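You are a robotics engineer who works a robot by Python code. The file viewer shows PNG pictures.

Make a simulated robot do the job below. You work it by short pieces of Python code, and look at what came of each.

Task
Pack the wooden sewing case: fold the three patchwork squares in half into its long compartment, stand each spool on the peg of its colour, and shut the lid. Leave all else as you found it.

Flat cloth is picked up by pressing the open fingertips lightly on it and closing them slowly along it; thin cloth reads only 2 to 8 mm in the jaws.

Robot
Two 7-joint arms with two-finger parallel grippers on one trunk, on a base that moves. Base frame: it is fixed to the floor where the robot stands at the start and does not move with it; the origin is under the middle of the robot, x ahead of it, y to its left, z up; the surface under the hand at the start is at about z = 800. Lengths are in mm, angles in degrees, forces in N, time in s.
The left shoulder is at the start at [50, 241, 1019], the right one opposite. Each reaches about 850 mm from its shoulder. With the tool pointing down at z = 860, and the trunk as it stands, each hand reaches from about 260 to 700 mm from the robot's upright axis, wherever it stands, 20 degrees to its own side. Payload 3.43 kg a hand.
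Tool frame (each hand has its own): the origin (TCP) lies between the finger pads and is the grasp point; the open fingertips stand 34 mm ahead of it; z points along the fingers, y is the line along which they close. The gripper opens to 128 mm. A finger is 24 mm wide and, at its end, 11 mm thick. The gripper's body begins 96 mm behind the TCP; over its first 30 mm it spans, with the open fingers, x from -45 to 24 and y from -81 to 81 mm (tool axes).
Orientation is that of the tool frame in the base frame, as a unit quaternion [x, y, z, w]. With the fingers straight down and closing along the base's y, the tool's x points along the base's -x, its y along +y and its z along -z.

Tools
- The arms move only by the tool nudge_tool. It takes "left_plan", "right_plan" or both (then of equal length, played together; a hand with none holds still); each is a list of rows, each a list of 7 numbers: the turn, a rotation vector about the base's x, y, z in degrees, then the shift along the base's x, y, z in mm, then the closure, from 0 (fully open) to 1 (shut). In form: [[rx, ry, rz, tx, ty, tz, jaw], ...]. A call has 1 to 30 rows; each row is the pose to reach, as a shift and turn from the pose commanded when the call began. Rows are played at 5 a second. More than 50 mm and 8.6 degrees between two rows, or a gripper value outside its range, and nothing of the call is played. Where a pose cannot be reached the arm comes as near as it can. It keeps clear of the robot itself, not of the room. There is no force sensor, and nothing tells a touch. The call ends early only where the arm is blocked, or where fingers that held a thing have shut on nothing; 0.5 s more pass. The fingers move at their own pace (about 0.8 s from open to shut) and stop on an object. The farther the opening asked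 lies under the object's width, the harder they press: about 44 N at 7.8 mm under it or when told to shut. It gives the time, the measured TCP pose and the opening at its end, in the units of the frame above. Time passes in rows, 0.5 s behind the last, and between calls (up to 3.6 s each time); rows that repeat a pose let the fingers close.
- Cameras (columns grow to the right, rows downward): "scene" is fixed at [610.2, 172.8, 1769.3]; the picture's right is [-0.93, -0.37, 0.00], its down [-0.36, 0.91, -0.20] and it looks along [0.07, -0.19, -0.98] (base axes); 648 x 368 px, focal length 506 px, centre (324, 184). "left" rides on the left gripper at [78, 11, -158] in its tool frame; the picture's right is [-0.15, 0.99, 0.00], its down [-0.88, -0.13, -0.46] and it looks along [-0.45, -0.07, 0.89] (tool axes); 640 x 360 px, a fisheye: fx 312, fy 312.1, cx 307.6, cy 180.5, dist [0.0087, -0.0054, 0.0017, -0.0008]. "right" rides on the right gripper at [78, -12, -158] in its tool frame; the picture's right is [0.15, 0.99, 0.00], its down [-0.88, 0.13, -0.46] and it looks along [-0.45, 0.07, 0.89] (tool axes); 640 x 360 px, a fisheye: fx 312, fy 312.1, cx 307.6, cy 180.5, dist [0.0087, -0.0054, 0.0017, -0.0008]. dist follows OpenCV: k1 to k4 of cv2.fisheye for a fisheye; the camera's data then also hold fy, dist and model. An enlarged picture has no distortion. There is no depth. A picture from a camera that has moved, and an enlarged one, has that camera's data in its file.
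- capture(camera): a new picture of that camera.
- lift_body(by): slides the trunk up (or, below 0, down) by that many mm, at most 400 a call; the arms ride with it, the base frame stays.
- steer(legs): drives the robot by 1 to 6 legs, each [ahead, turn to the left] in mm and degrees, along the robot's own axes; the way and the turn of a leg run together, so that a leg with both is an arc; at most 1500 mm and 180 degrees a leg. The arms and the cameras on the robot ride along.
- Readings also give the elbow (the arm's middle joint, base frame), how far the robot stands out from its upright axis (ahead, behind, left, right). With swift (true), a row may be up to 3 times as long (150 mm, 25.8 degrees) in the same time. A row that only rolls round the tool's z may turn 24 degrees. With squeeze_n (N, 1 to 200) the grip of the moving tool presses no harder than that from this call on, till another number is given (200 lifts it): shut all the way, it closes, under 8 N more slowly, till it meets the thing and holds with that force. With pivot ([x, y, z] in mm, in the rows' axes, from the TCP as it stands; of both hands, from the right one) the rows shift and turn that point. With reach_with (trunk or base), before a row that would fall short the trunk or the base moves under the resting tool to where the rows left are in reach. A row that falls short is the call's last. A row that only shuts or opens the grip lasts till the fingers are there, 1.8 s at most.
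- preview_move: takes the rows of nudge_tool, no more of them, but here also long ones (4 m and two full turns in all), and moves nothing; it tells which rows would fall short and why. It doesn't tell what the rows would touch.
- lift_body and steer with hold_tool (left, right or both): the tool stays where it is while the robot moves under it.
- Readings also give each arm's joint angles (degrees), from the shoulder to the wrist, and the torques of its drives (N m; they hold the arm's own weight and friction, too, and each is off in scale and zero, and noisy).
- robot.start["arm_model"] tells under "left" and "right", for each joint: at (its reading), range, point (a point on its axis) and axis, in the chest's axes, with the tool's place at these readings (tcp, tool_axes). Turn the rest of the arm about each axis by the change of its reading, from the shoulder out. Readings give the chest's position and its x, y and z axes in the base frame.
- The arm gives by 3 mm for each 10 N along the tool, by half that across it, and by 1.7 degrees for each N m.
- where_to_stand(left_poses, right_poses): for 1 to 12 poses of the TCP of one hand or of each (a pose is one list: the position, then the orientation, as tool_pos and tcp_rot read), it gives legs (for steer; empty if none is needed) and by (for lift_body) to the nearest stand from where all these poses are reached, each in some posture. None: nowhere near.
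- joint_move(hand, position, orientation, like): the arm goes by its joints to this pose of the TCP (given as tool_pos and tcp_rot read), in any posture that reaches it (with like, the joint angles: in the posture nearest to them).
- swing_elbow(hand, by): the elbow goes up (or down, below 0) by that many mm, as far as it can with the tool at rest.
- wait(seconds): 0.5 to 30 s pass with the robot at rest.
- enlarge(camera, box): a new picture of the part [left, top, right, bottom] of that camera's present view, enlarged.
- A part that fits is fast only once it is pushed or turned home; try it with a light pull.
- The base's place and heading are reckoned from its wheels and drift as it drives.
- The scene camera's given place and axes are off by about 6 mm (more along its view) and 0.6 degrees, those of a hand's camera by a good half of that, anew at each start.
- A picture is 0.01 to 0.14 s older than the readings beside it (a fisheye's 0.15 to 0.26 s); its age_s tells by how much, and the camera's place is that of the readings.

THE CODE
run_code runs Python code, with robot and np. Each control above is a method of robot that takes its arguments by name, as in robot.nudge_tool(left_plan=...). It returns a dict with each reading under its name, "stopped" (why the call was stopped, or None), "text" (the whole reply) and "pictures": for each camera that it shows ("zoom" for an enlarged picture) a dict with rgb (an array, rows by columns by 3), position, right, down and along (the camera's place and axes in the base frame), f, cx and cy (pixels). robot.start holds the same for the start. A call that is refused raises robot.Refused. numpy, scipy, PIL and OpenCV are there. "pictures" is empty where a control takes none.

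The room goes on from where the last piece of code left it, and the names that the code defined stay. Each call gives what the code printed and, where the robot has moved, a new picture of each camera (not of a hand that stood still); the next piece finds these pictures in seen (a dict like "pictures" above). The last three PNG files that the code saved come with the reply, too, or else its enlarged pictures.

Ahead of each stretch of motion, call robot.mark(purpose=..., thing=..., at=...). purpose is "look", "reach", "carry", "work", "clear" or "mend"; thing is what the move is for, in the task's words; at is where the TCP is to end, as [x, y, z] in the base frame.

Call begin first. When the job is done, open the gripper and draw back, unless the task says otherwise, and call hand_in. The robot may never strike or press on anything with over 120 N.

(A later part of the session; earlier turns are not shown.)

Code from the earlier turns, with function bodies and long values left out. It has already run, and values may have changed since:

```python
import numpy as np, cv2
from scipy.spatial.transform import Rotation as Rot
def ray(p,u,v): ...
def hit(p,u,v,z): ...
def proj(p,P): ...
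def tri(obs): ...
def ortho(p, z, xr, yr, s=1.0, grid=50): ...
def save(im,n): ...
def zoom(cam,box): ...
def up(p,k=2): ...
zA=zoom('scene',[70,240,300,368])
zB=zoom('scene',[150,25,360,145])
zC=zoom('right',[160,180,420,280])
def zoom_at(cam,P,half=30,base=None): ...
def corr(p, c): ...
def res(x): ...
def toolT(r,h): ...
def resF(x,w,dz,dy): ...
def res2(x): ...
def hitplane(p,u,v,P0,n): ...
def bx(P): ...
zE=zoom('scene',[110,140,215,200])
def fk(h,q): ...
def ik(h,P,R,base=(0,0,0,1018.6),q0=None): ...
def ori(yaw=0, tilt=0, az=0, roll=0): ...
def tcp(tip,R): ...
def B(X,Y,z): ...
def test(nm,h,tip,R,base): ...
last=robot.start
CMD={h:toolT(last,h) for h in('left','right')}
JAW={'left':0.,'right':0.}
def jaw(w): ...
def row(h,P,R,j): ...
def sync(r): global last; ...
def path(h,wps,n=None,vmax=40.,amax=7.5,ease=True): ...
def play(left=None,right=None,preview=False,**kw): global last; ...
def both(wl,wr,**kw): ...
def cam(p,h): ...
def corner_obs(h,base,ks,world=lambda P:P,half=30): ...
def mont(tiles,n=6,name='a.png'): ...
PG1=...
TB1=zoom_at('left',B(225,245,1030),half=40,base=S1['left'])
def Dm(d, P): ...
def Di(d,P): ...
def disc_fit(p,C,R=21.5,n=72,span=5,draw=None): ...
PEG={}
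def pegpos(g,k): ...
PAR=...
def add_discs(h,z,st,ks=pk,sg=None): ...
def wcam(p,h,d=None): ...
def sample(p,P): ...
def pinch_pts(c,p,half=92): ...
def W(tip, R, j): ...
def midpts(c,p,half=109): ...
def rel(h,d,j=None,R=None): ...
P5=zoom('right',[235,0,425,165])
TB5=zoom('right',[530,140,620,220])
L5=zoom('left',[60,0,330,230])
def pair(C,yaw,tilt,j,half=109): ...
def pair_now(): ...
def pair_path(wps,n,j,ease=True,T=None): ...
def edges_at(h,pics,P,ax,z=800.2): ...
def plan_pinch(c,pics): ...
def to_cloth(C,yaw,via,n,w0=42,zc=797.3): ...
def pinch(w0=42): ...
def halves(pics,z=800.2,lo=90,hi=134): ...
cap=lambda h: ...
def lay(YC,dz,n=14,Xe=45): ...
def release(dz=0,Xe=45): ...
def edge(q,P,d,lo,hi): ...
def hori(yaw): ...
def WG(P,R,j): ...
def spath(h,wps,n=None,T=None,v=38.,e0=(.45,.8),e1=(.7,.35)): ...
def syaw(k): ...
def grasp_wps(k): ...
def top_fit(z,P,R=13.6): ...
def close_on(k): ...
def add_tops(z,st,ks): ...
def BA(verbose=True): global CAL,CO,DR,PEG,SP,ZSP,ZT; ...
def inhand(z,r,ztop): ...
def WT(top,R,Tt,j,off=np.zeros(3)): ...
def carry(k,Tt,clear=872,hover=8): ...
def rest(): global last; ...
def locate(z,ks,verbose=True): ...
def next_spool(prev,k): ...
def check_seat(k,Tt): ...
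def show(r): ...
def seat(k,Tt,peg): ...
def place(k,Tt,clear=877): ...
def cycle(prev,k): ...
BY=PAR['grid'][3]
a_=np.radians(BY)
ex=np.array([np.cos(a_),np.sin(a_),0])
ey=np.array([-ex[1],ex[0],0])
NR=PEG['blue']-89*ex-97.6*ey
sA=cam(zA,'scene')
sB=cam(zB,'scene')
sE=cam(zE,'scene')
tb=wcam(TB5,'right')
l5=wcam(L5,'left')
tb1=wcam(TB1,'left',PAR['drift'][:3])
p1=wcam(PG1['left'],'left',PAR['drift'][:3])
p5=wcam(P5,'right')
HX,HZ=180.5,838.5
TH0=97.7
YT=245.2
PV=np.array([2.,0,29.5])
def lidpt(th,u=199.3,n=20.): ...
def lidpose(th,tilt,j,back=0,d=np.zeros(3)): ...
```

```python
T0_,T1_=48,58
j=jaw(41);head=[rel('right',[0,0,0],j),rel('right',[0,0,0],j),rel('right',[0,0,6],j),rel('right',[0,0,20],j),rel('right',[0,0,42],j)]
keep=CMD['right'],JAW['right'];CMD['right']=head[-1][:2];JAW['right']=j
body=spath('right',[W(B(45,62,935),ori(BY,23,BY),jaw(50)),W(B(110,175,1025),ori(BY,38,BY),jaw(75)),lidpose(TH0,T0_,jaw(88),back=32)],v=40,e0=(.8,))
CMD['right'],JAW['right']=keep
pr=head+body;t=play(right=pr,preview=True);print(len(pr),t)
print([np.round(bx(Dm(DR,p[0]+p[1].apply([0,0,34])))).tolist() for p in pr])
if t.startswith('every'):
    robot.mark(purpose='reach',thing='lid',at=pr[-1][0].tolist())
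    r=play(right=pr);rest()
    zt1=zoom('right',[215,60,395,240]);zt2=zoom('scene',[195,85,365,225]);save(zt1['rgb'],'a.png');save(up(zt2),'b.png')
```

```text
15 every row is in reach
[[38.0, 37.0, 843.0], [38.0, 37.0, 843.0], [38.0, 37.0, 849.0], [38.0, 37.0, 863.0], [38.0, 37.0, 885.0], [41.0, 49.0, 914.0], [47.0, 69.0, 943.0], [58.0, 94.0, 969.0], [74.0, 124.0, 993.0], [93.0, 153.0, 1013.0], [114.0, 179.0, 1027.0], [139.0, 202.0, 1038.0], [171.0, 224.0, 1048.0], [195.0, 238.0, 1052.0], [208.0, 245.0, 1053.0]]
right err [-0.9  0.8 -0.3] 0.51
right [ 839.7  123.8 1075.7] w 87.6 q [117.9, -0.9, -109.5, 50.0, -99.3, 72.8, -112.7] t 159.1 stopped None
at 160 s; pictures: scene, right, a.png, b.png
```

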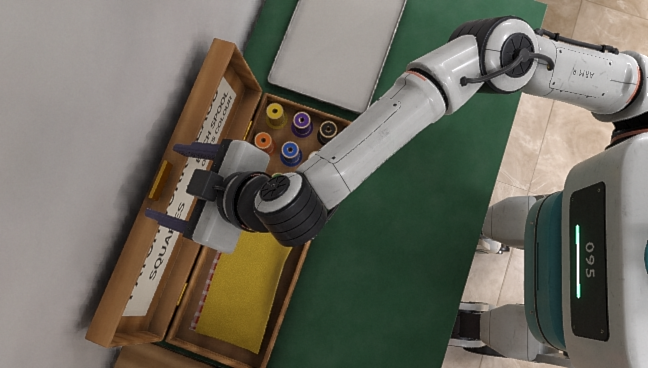

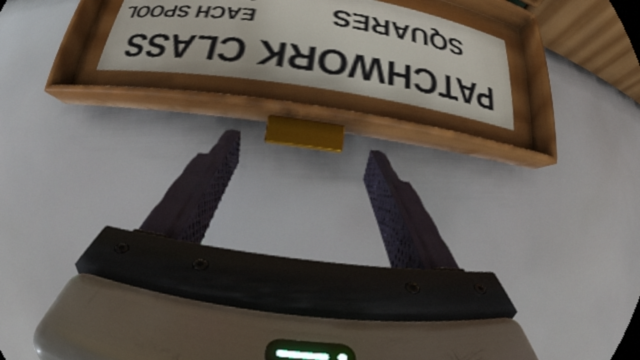

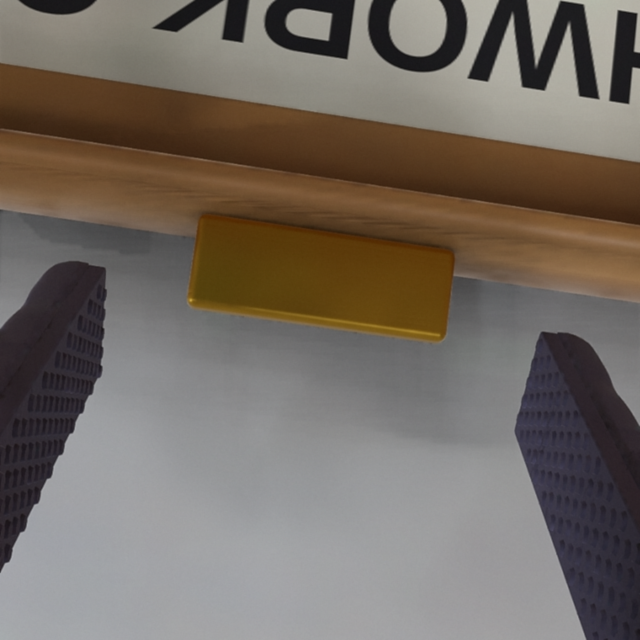

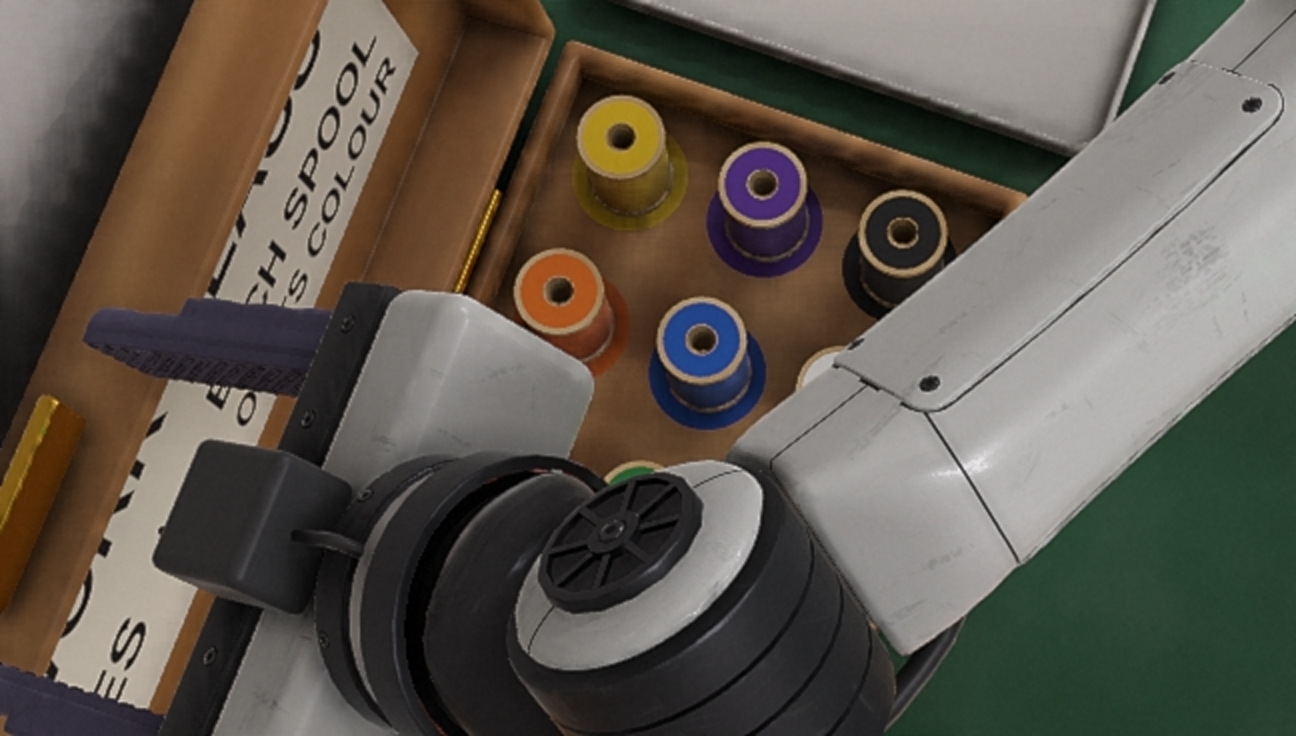

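```python
q=wcam(zt1,'right')
for nm,o in dict(top_r=[(q,190,302),(sE,705/2,260/2)],top_l=[(q,443,337),(sE,515/2,712/2)],base_r=[(q,201,215),(sE,777/2,305/2)]).items():
    t=tri(o);print(nm,bx(t[0]),t[1])
print(bx(hitplane(q,454,252,B(222,0,0),ex)),bx(hitplane(q,320,173,B(207.5,0,0),ex)))
```

```text
top_r [ 225.14  216.01 1040.14] [0.6 0.6]
top_l [ 224.44  274.05 1040.31] [0.7 0.7]
base_r [ 222.35  215.64 1019.79] [0.5 0.5]
[ 222.    275.14 1019.85] [ 207.5   241.6  1012.99]
at 160 s; pictures: none, as the robot has not moved
```

```python
pr=[lidpose(TH0,T0_,jaw(w),back=b) for b,w in((22,84),(10,78),(2,72),(0,68),(0,50),(0,50))]
robot.mark(purpose='reach',thing='lid',at=pr[-1][0].tolist())
r=play(right=pr,squeeze_n=15)
zt1=zoom('right',[215,60,395,240]);zt2=zoom('scene',[120,145,230,215]);save(zt1['rgb'],'a.png');save(up(zt2),'b.png')
```

```text
right err [ 0.3  0.1 -0.3] 0.26
right [ 864.6  124.2 1054.2] w 60.0 q [114.1, -2.8, -110.5, 43.7, -100.5, 69.5, -115.5] t 162.2 stopped None
at 162 s; pictures: scene, right, a.png, b.png
```

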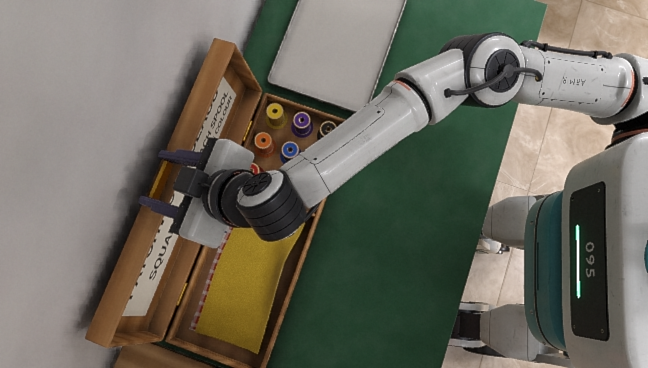

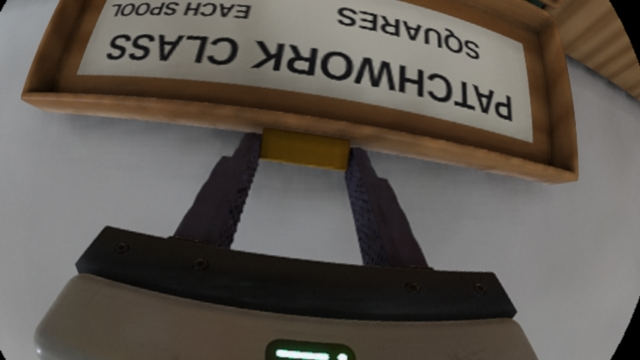

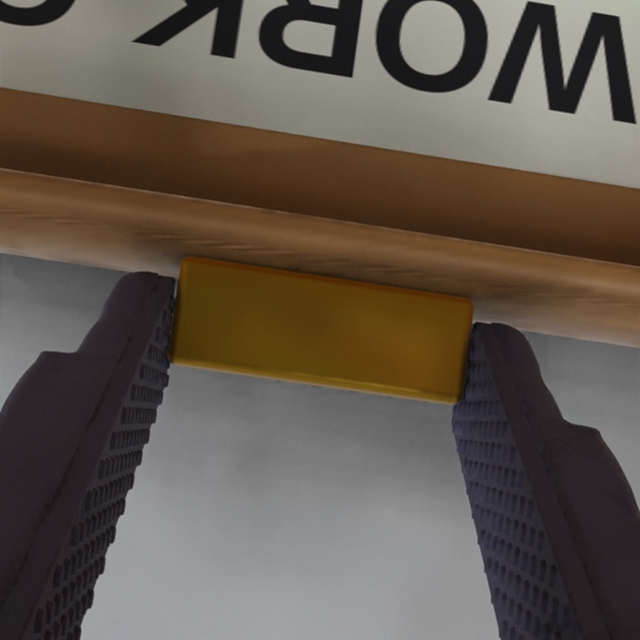

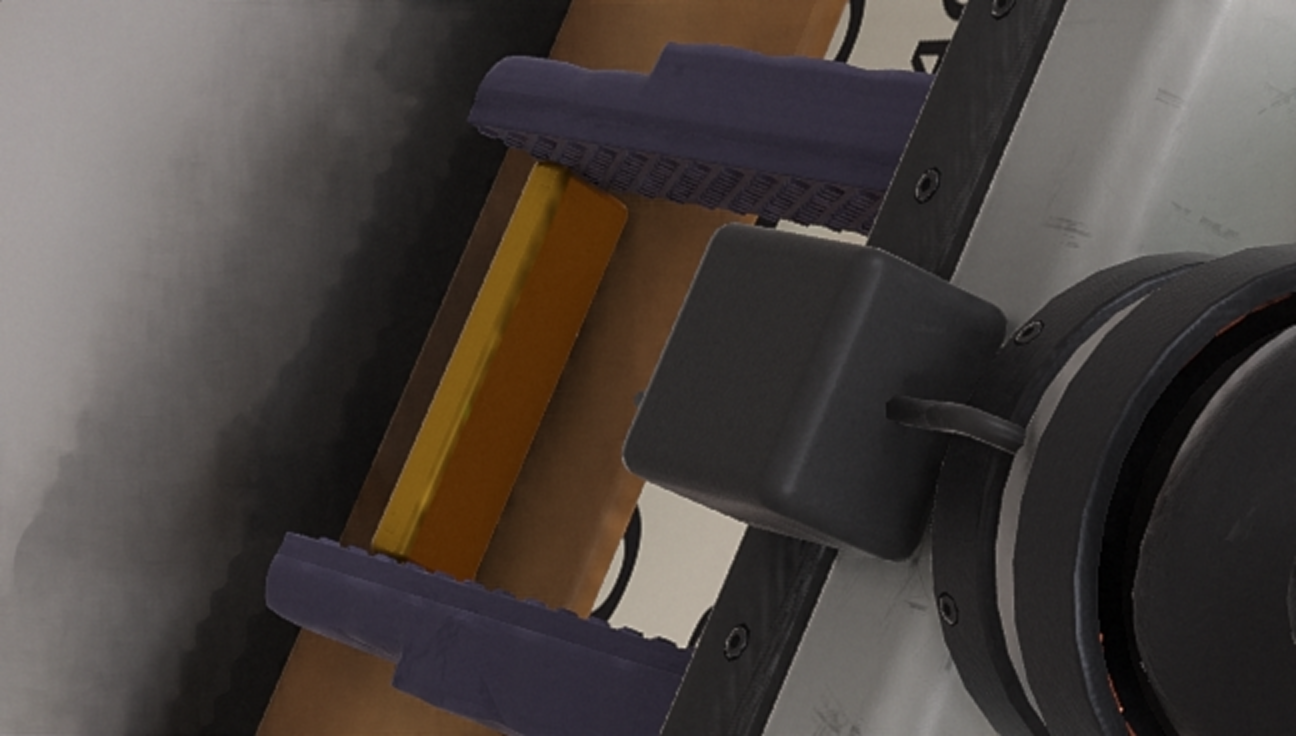

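```python
def tilt_at(th): return T1_+(T0_-T1_)*th/TH0
w=np.ones(19);w[:3]=[.25,.55,.8];w[-3:]=[.8,.6,.35]
ths=TH0+(14-TH0)*np.cumsum(w)/w.sum()
pr=[lidpose(th,tilt_at(th),jaw(50)) for th in ths];t=play(right=pr,preview=True);print(t)
if t.startswith('every'):
    robot.mark(purpose='work',thing='lid',at=pr[-1][0].tolist())
    r=play(right=pr);print(r['right_joint torques'])
    zt1=zoom('right',[215,40,395,220]);save(zt1['rgb'],'a.png')
```

```text
every row is in reach
right err [ 0.8 -0.4 -0.8] 0.16
right [627.4 113.  923.2] w 60.0 q [121.5, -3.8, -118.3, 108.0, -115.9, 85.3, -50.6] t 166.3 stopped None
[13.75, 2.08, 5.62, -3.79, -1.2, 0.38, -0.01]
at 166 s; pictures: scene, right, a.png
```

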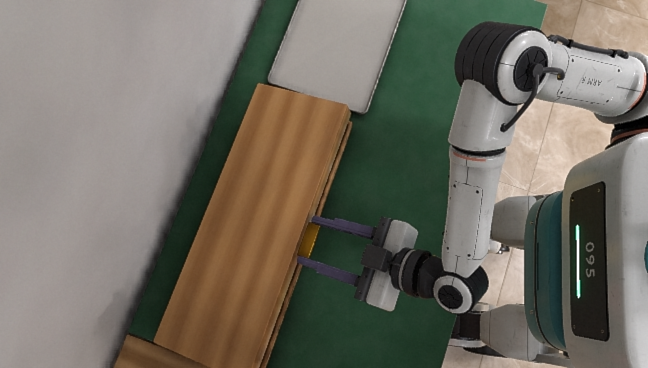

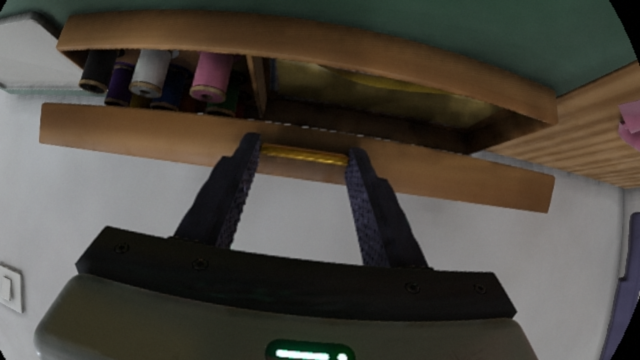

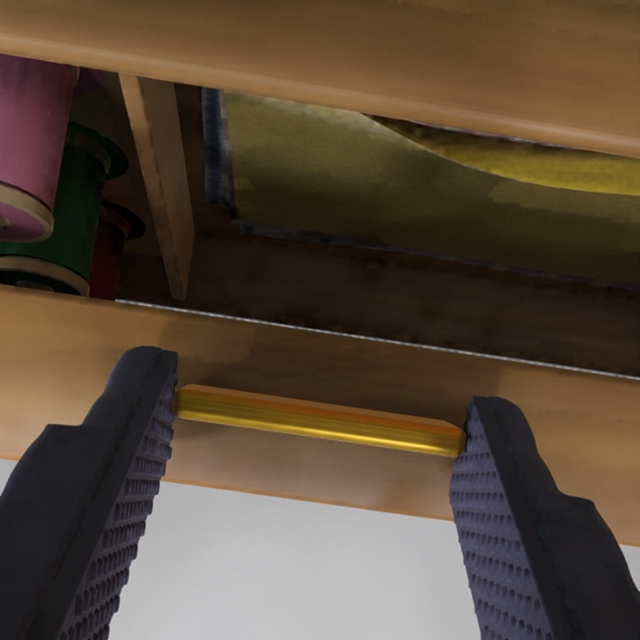

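```python
q=wcam(zt1,'right');print([bx(hitplane(q,600,190,B(X,0,0),ex)) for X in(32,42)])
pr=[lidpose(th,tilt_at(max(th,0)),jaw(50)) for th in(12.3,9.5,6.5,3.8,1.8,.5,-.3)]
robot.mark(purpose='work',thing='lid',at=pr[-1][0].tolist())
r=play(right=pr);print(r['right_joint torques'])
zt1=zoom('right',[30,20,600,230]);zt2=zoom('right',[215,40,395,220]);save(np.hstack([zt1['rgb'],zt2['rgb']]),'a.png')
```

```text
[array([ 32.  , 310.87, 827.38]), array([ 42.  , 313.97, 822.56])]
right err [ 1.1 -0.4  0. ] 0.14
right [616.4 112.5 874.8] w 60.0 q [116.3, -8.3, -122.8, 108.2, -120.7, 86.7, -43.0] t 168.0 stopped None
[12.19, 1.03, 5.43, -2.69, -1.0, 0.16, 0.02]
at 168 s; pictures: scene, right, a.png
```

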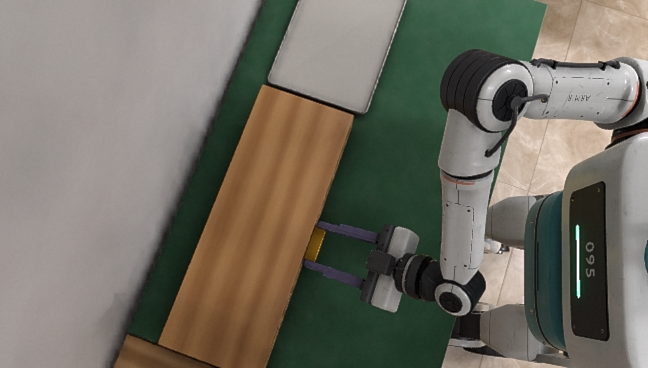

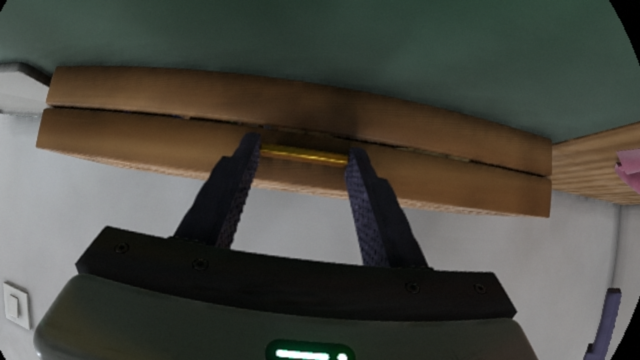

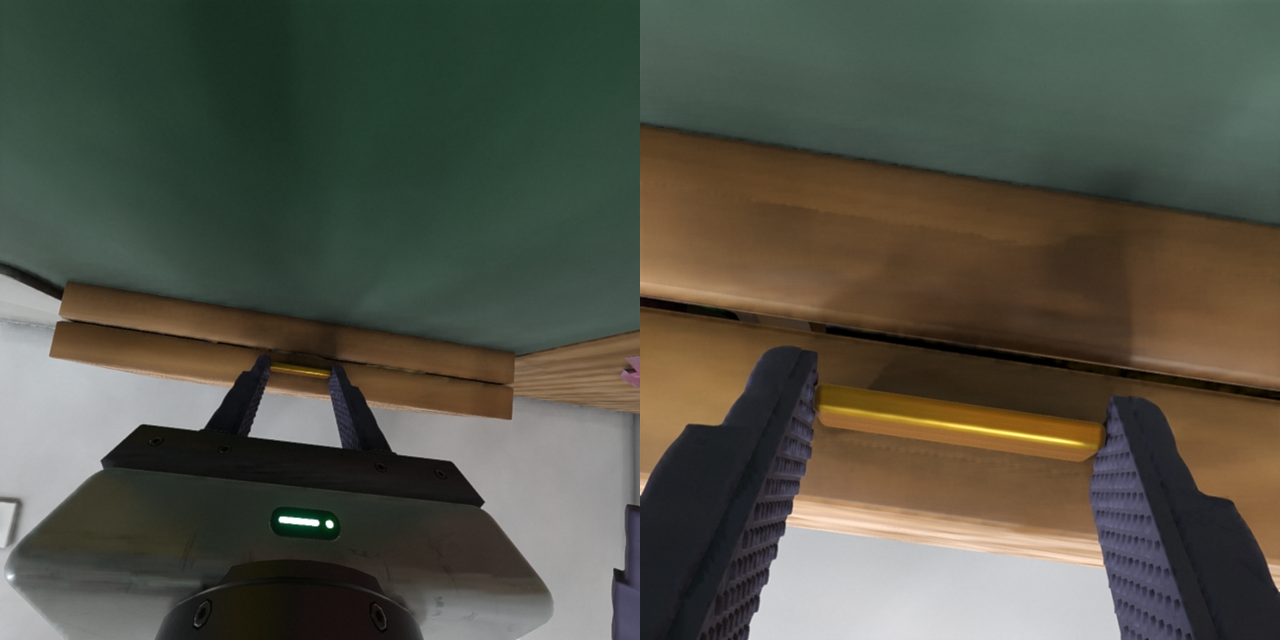

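```python
pr=[lidpose(-.9,T1_,jaw(50)),lidpose(-1.2,T1_,jaw(50))]
robot.mark(purpose='work',thing='lid',at=pr[-1][0].tolist())
r=play(right=pr);print(r['right_joint torques'])
pr=[lidpose(-1.2,T1_,jaw(80)),lidpose(-1.2,T1_,jaw(90)),lidpose(-1.2,T1_,jaw(100),back=8),lidpose(-1.2,T1_-2,jaw(115),back=26,d=np.array([0,0,6.])),lidpose(-1.2,T1_-7,0,back=48,d=np.array([0,-10,20.])),lidpose(-1.2,T1_-12,0,back=64,d=np.array([0,-24,36.])),lidpose(-1.2,T1_-14,0,back=70,d=np.array([0,-30,42.]))]
t=play(right=pr,preview=True);print(t)
if t.startswith('every'):
    robot.mark(purpose='clear',thing='lid',at=pr[-1][0].tolist())
    r=play(right=pr,squeeze_n=200);rest()
    zt1=zoom('right',[60,0,600,200]);zt2=zoom('scene',[140,60,400,368]);zt3=zoom('left',[0,20,260,280]);save(np.hstack([zt1['rgb'],zt3['rgb']]),'a.png');save(up(zt2),'b.png')
```

```text
right err [ 1.3 -0.4  2.9] 0.31
right [616.3 112.5 874.6] w 60.0 q [116.2, -8.5, -122.9, 108.1, -120.9, 86.9, -42.9] t 168.5 stopped None
[9.69, 0.64, 4.55, -2.08, -0.31, -0.72, 0.11]
every row is in reach
right err [-0.2  0.7  0.3] 0.26
right [571.3  81.6 969.6] w 127.8 q [126.5, 6.1, -105.1, 114.9, -99.2, 88.0, -58.9] t 171.0 stopped None
at 172 s; pictures: scene, right, a.png, b.png
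```

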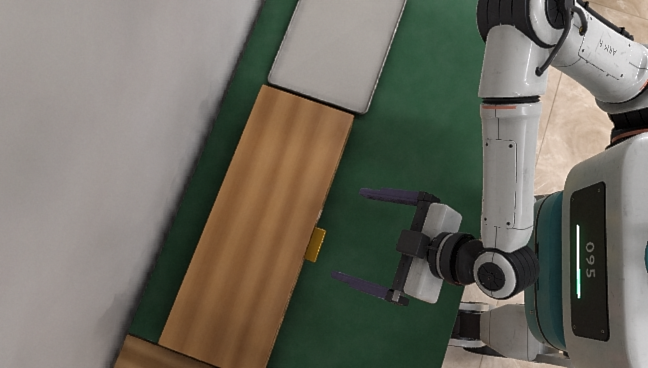

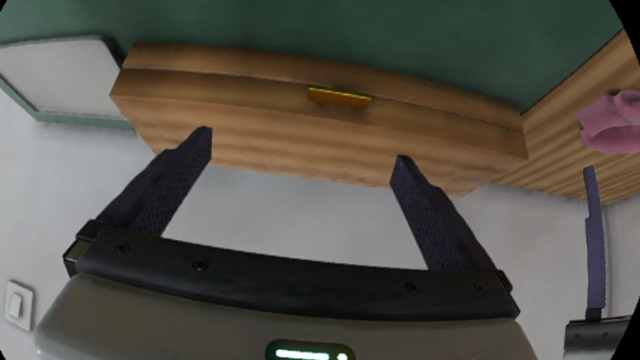

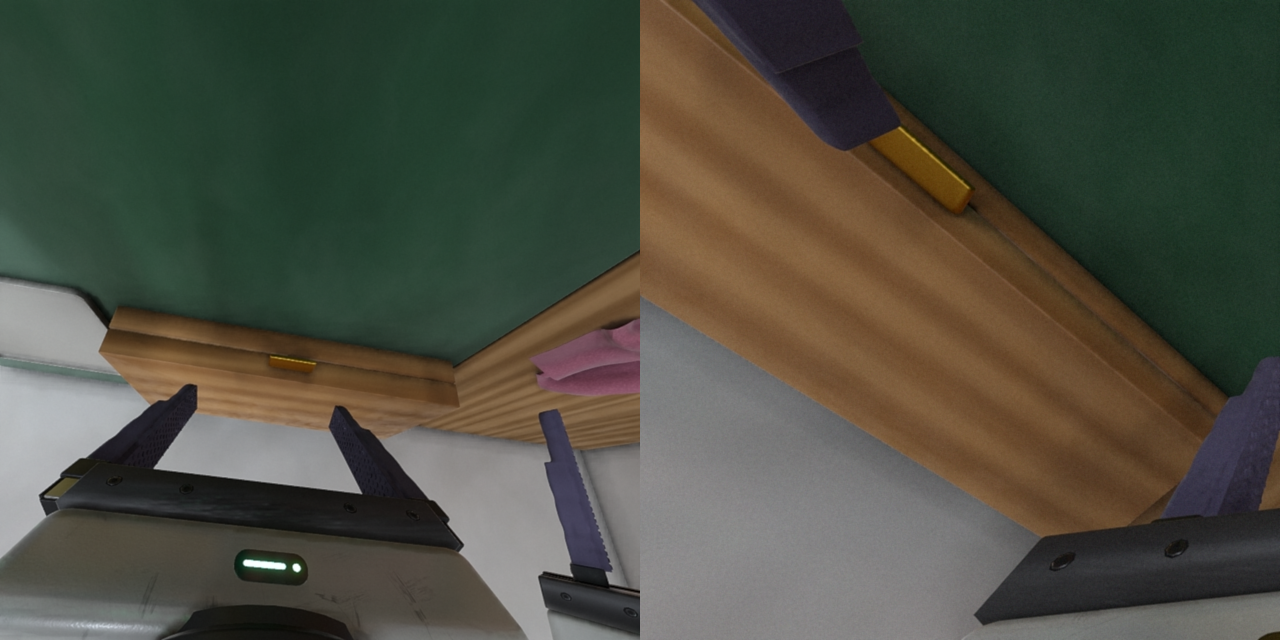

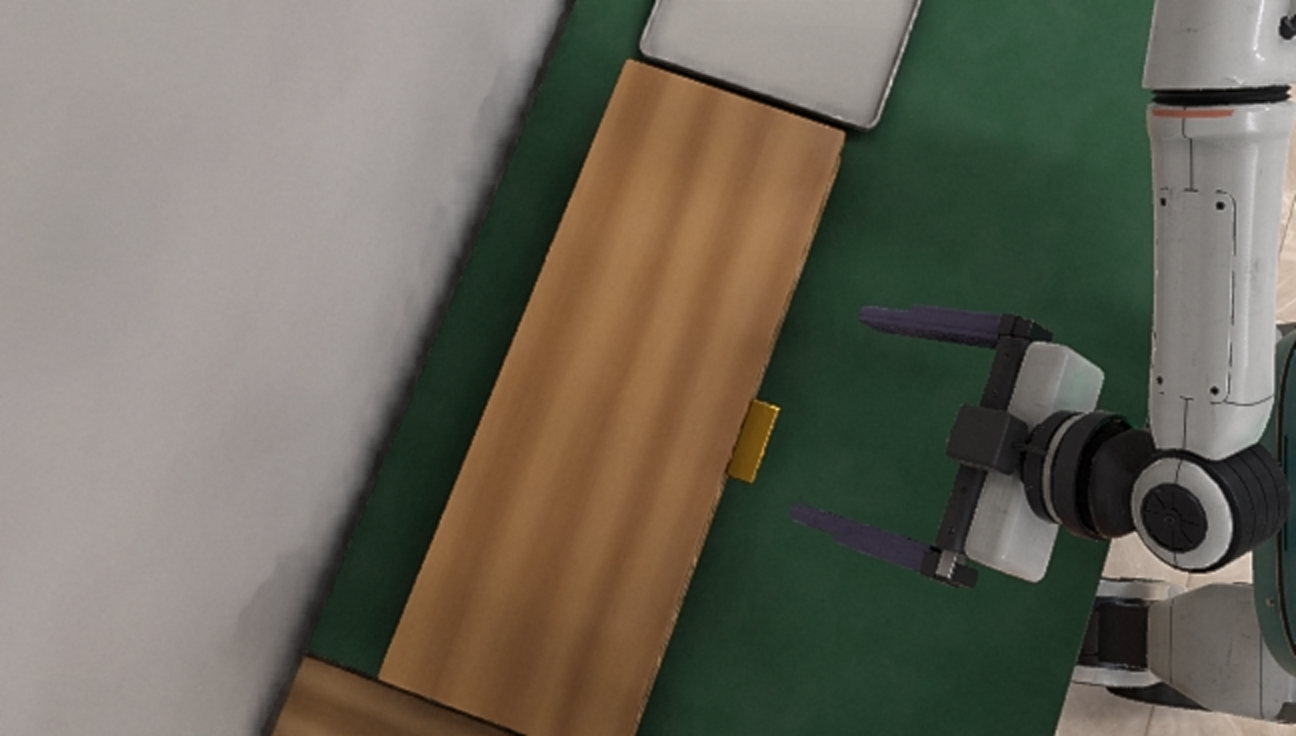

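```python
s4=cam(zt2,'scene');q=wcam(zt1,'right')
t=tri([(s4,845/2,133/2),(q,100,351)]);print('front right top',bx(t[0]),t[1])
print('by end plane: front',bx(hitplane(s4,845/2,133/2,NR,ey)),'back',bx(hitplane(s4,629/2,59/2,NR,ey)))
za=zoom('right',[100,30,190,120]);zb=zoom('right',[470,90,560,180]);save(np.hstack([za['rgb'],zb['rgb']]),'a.png')
print(last['left_gripper_width'],last['left_tool_pos'],last['right_tool_pos'])
```

```text
front right top [  0.01   0.8  874.62] [1. 1.]
by end plane: front [ -0.48   0.   874.95] back [176.81   0.   877.03]
59.7 [514.5, 346.9, 963.7] [571.6, 80.9, 969.4]
at 172 s; pictures: a.png
```

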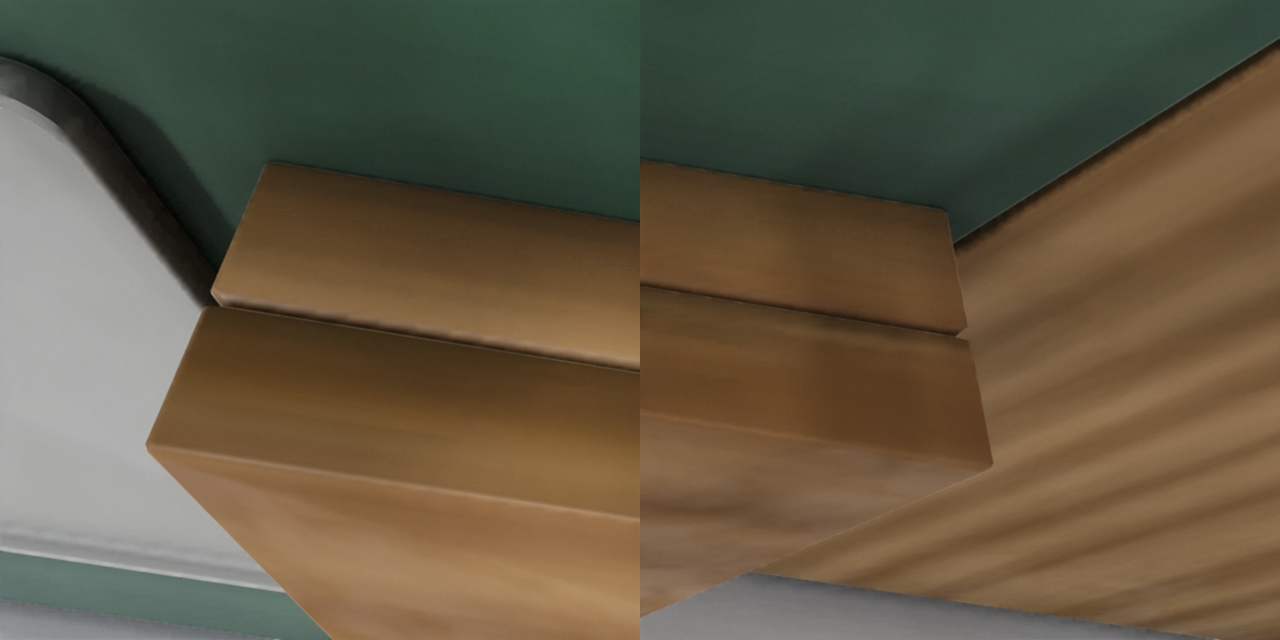

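Request:
hand_in()

```text
Handed in.
```

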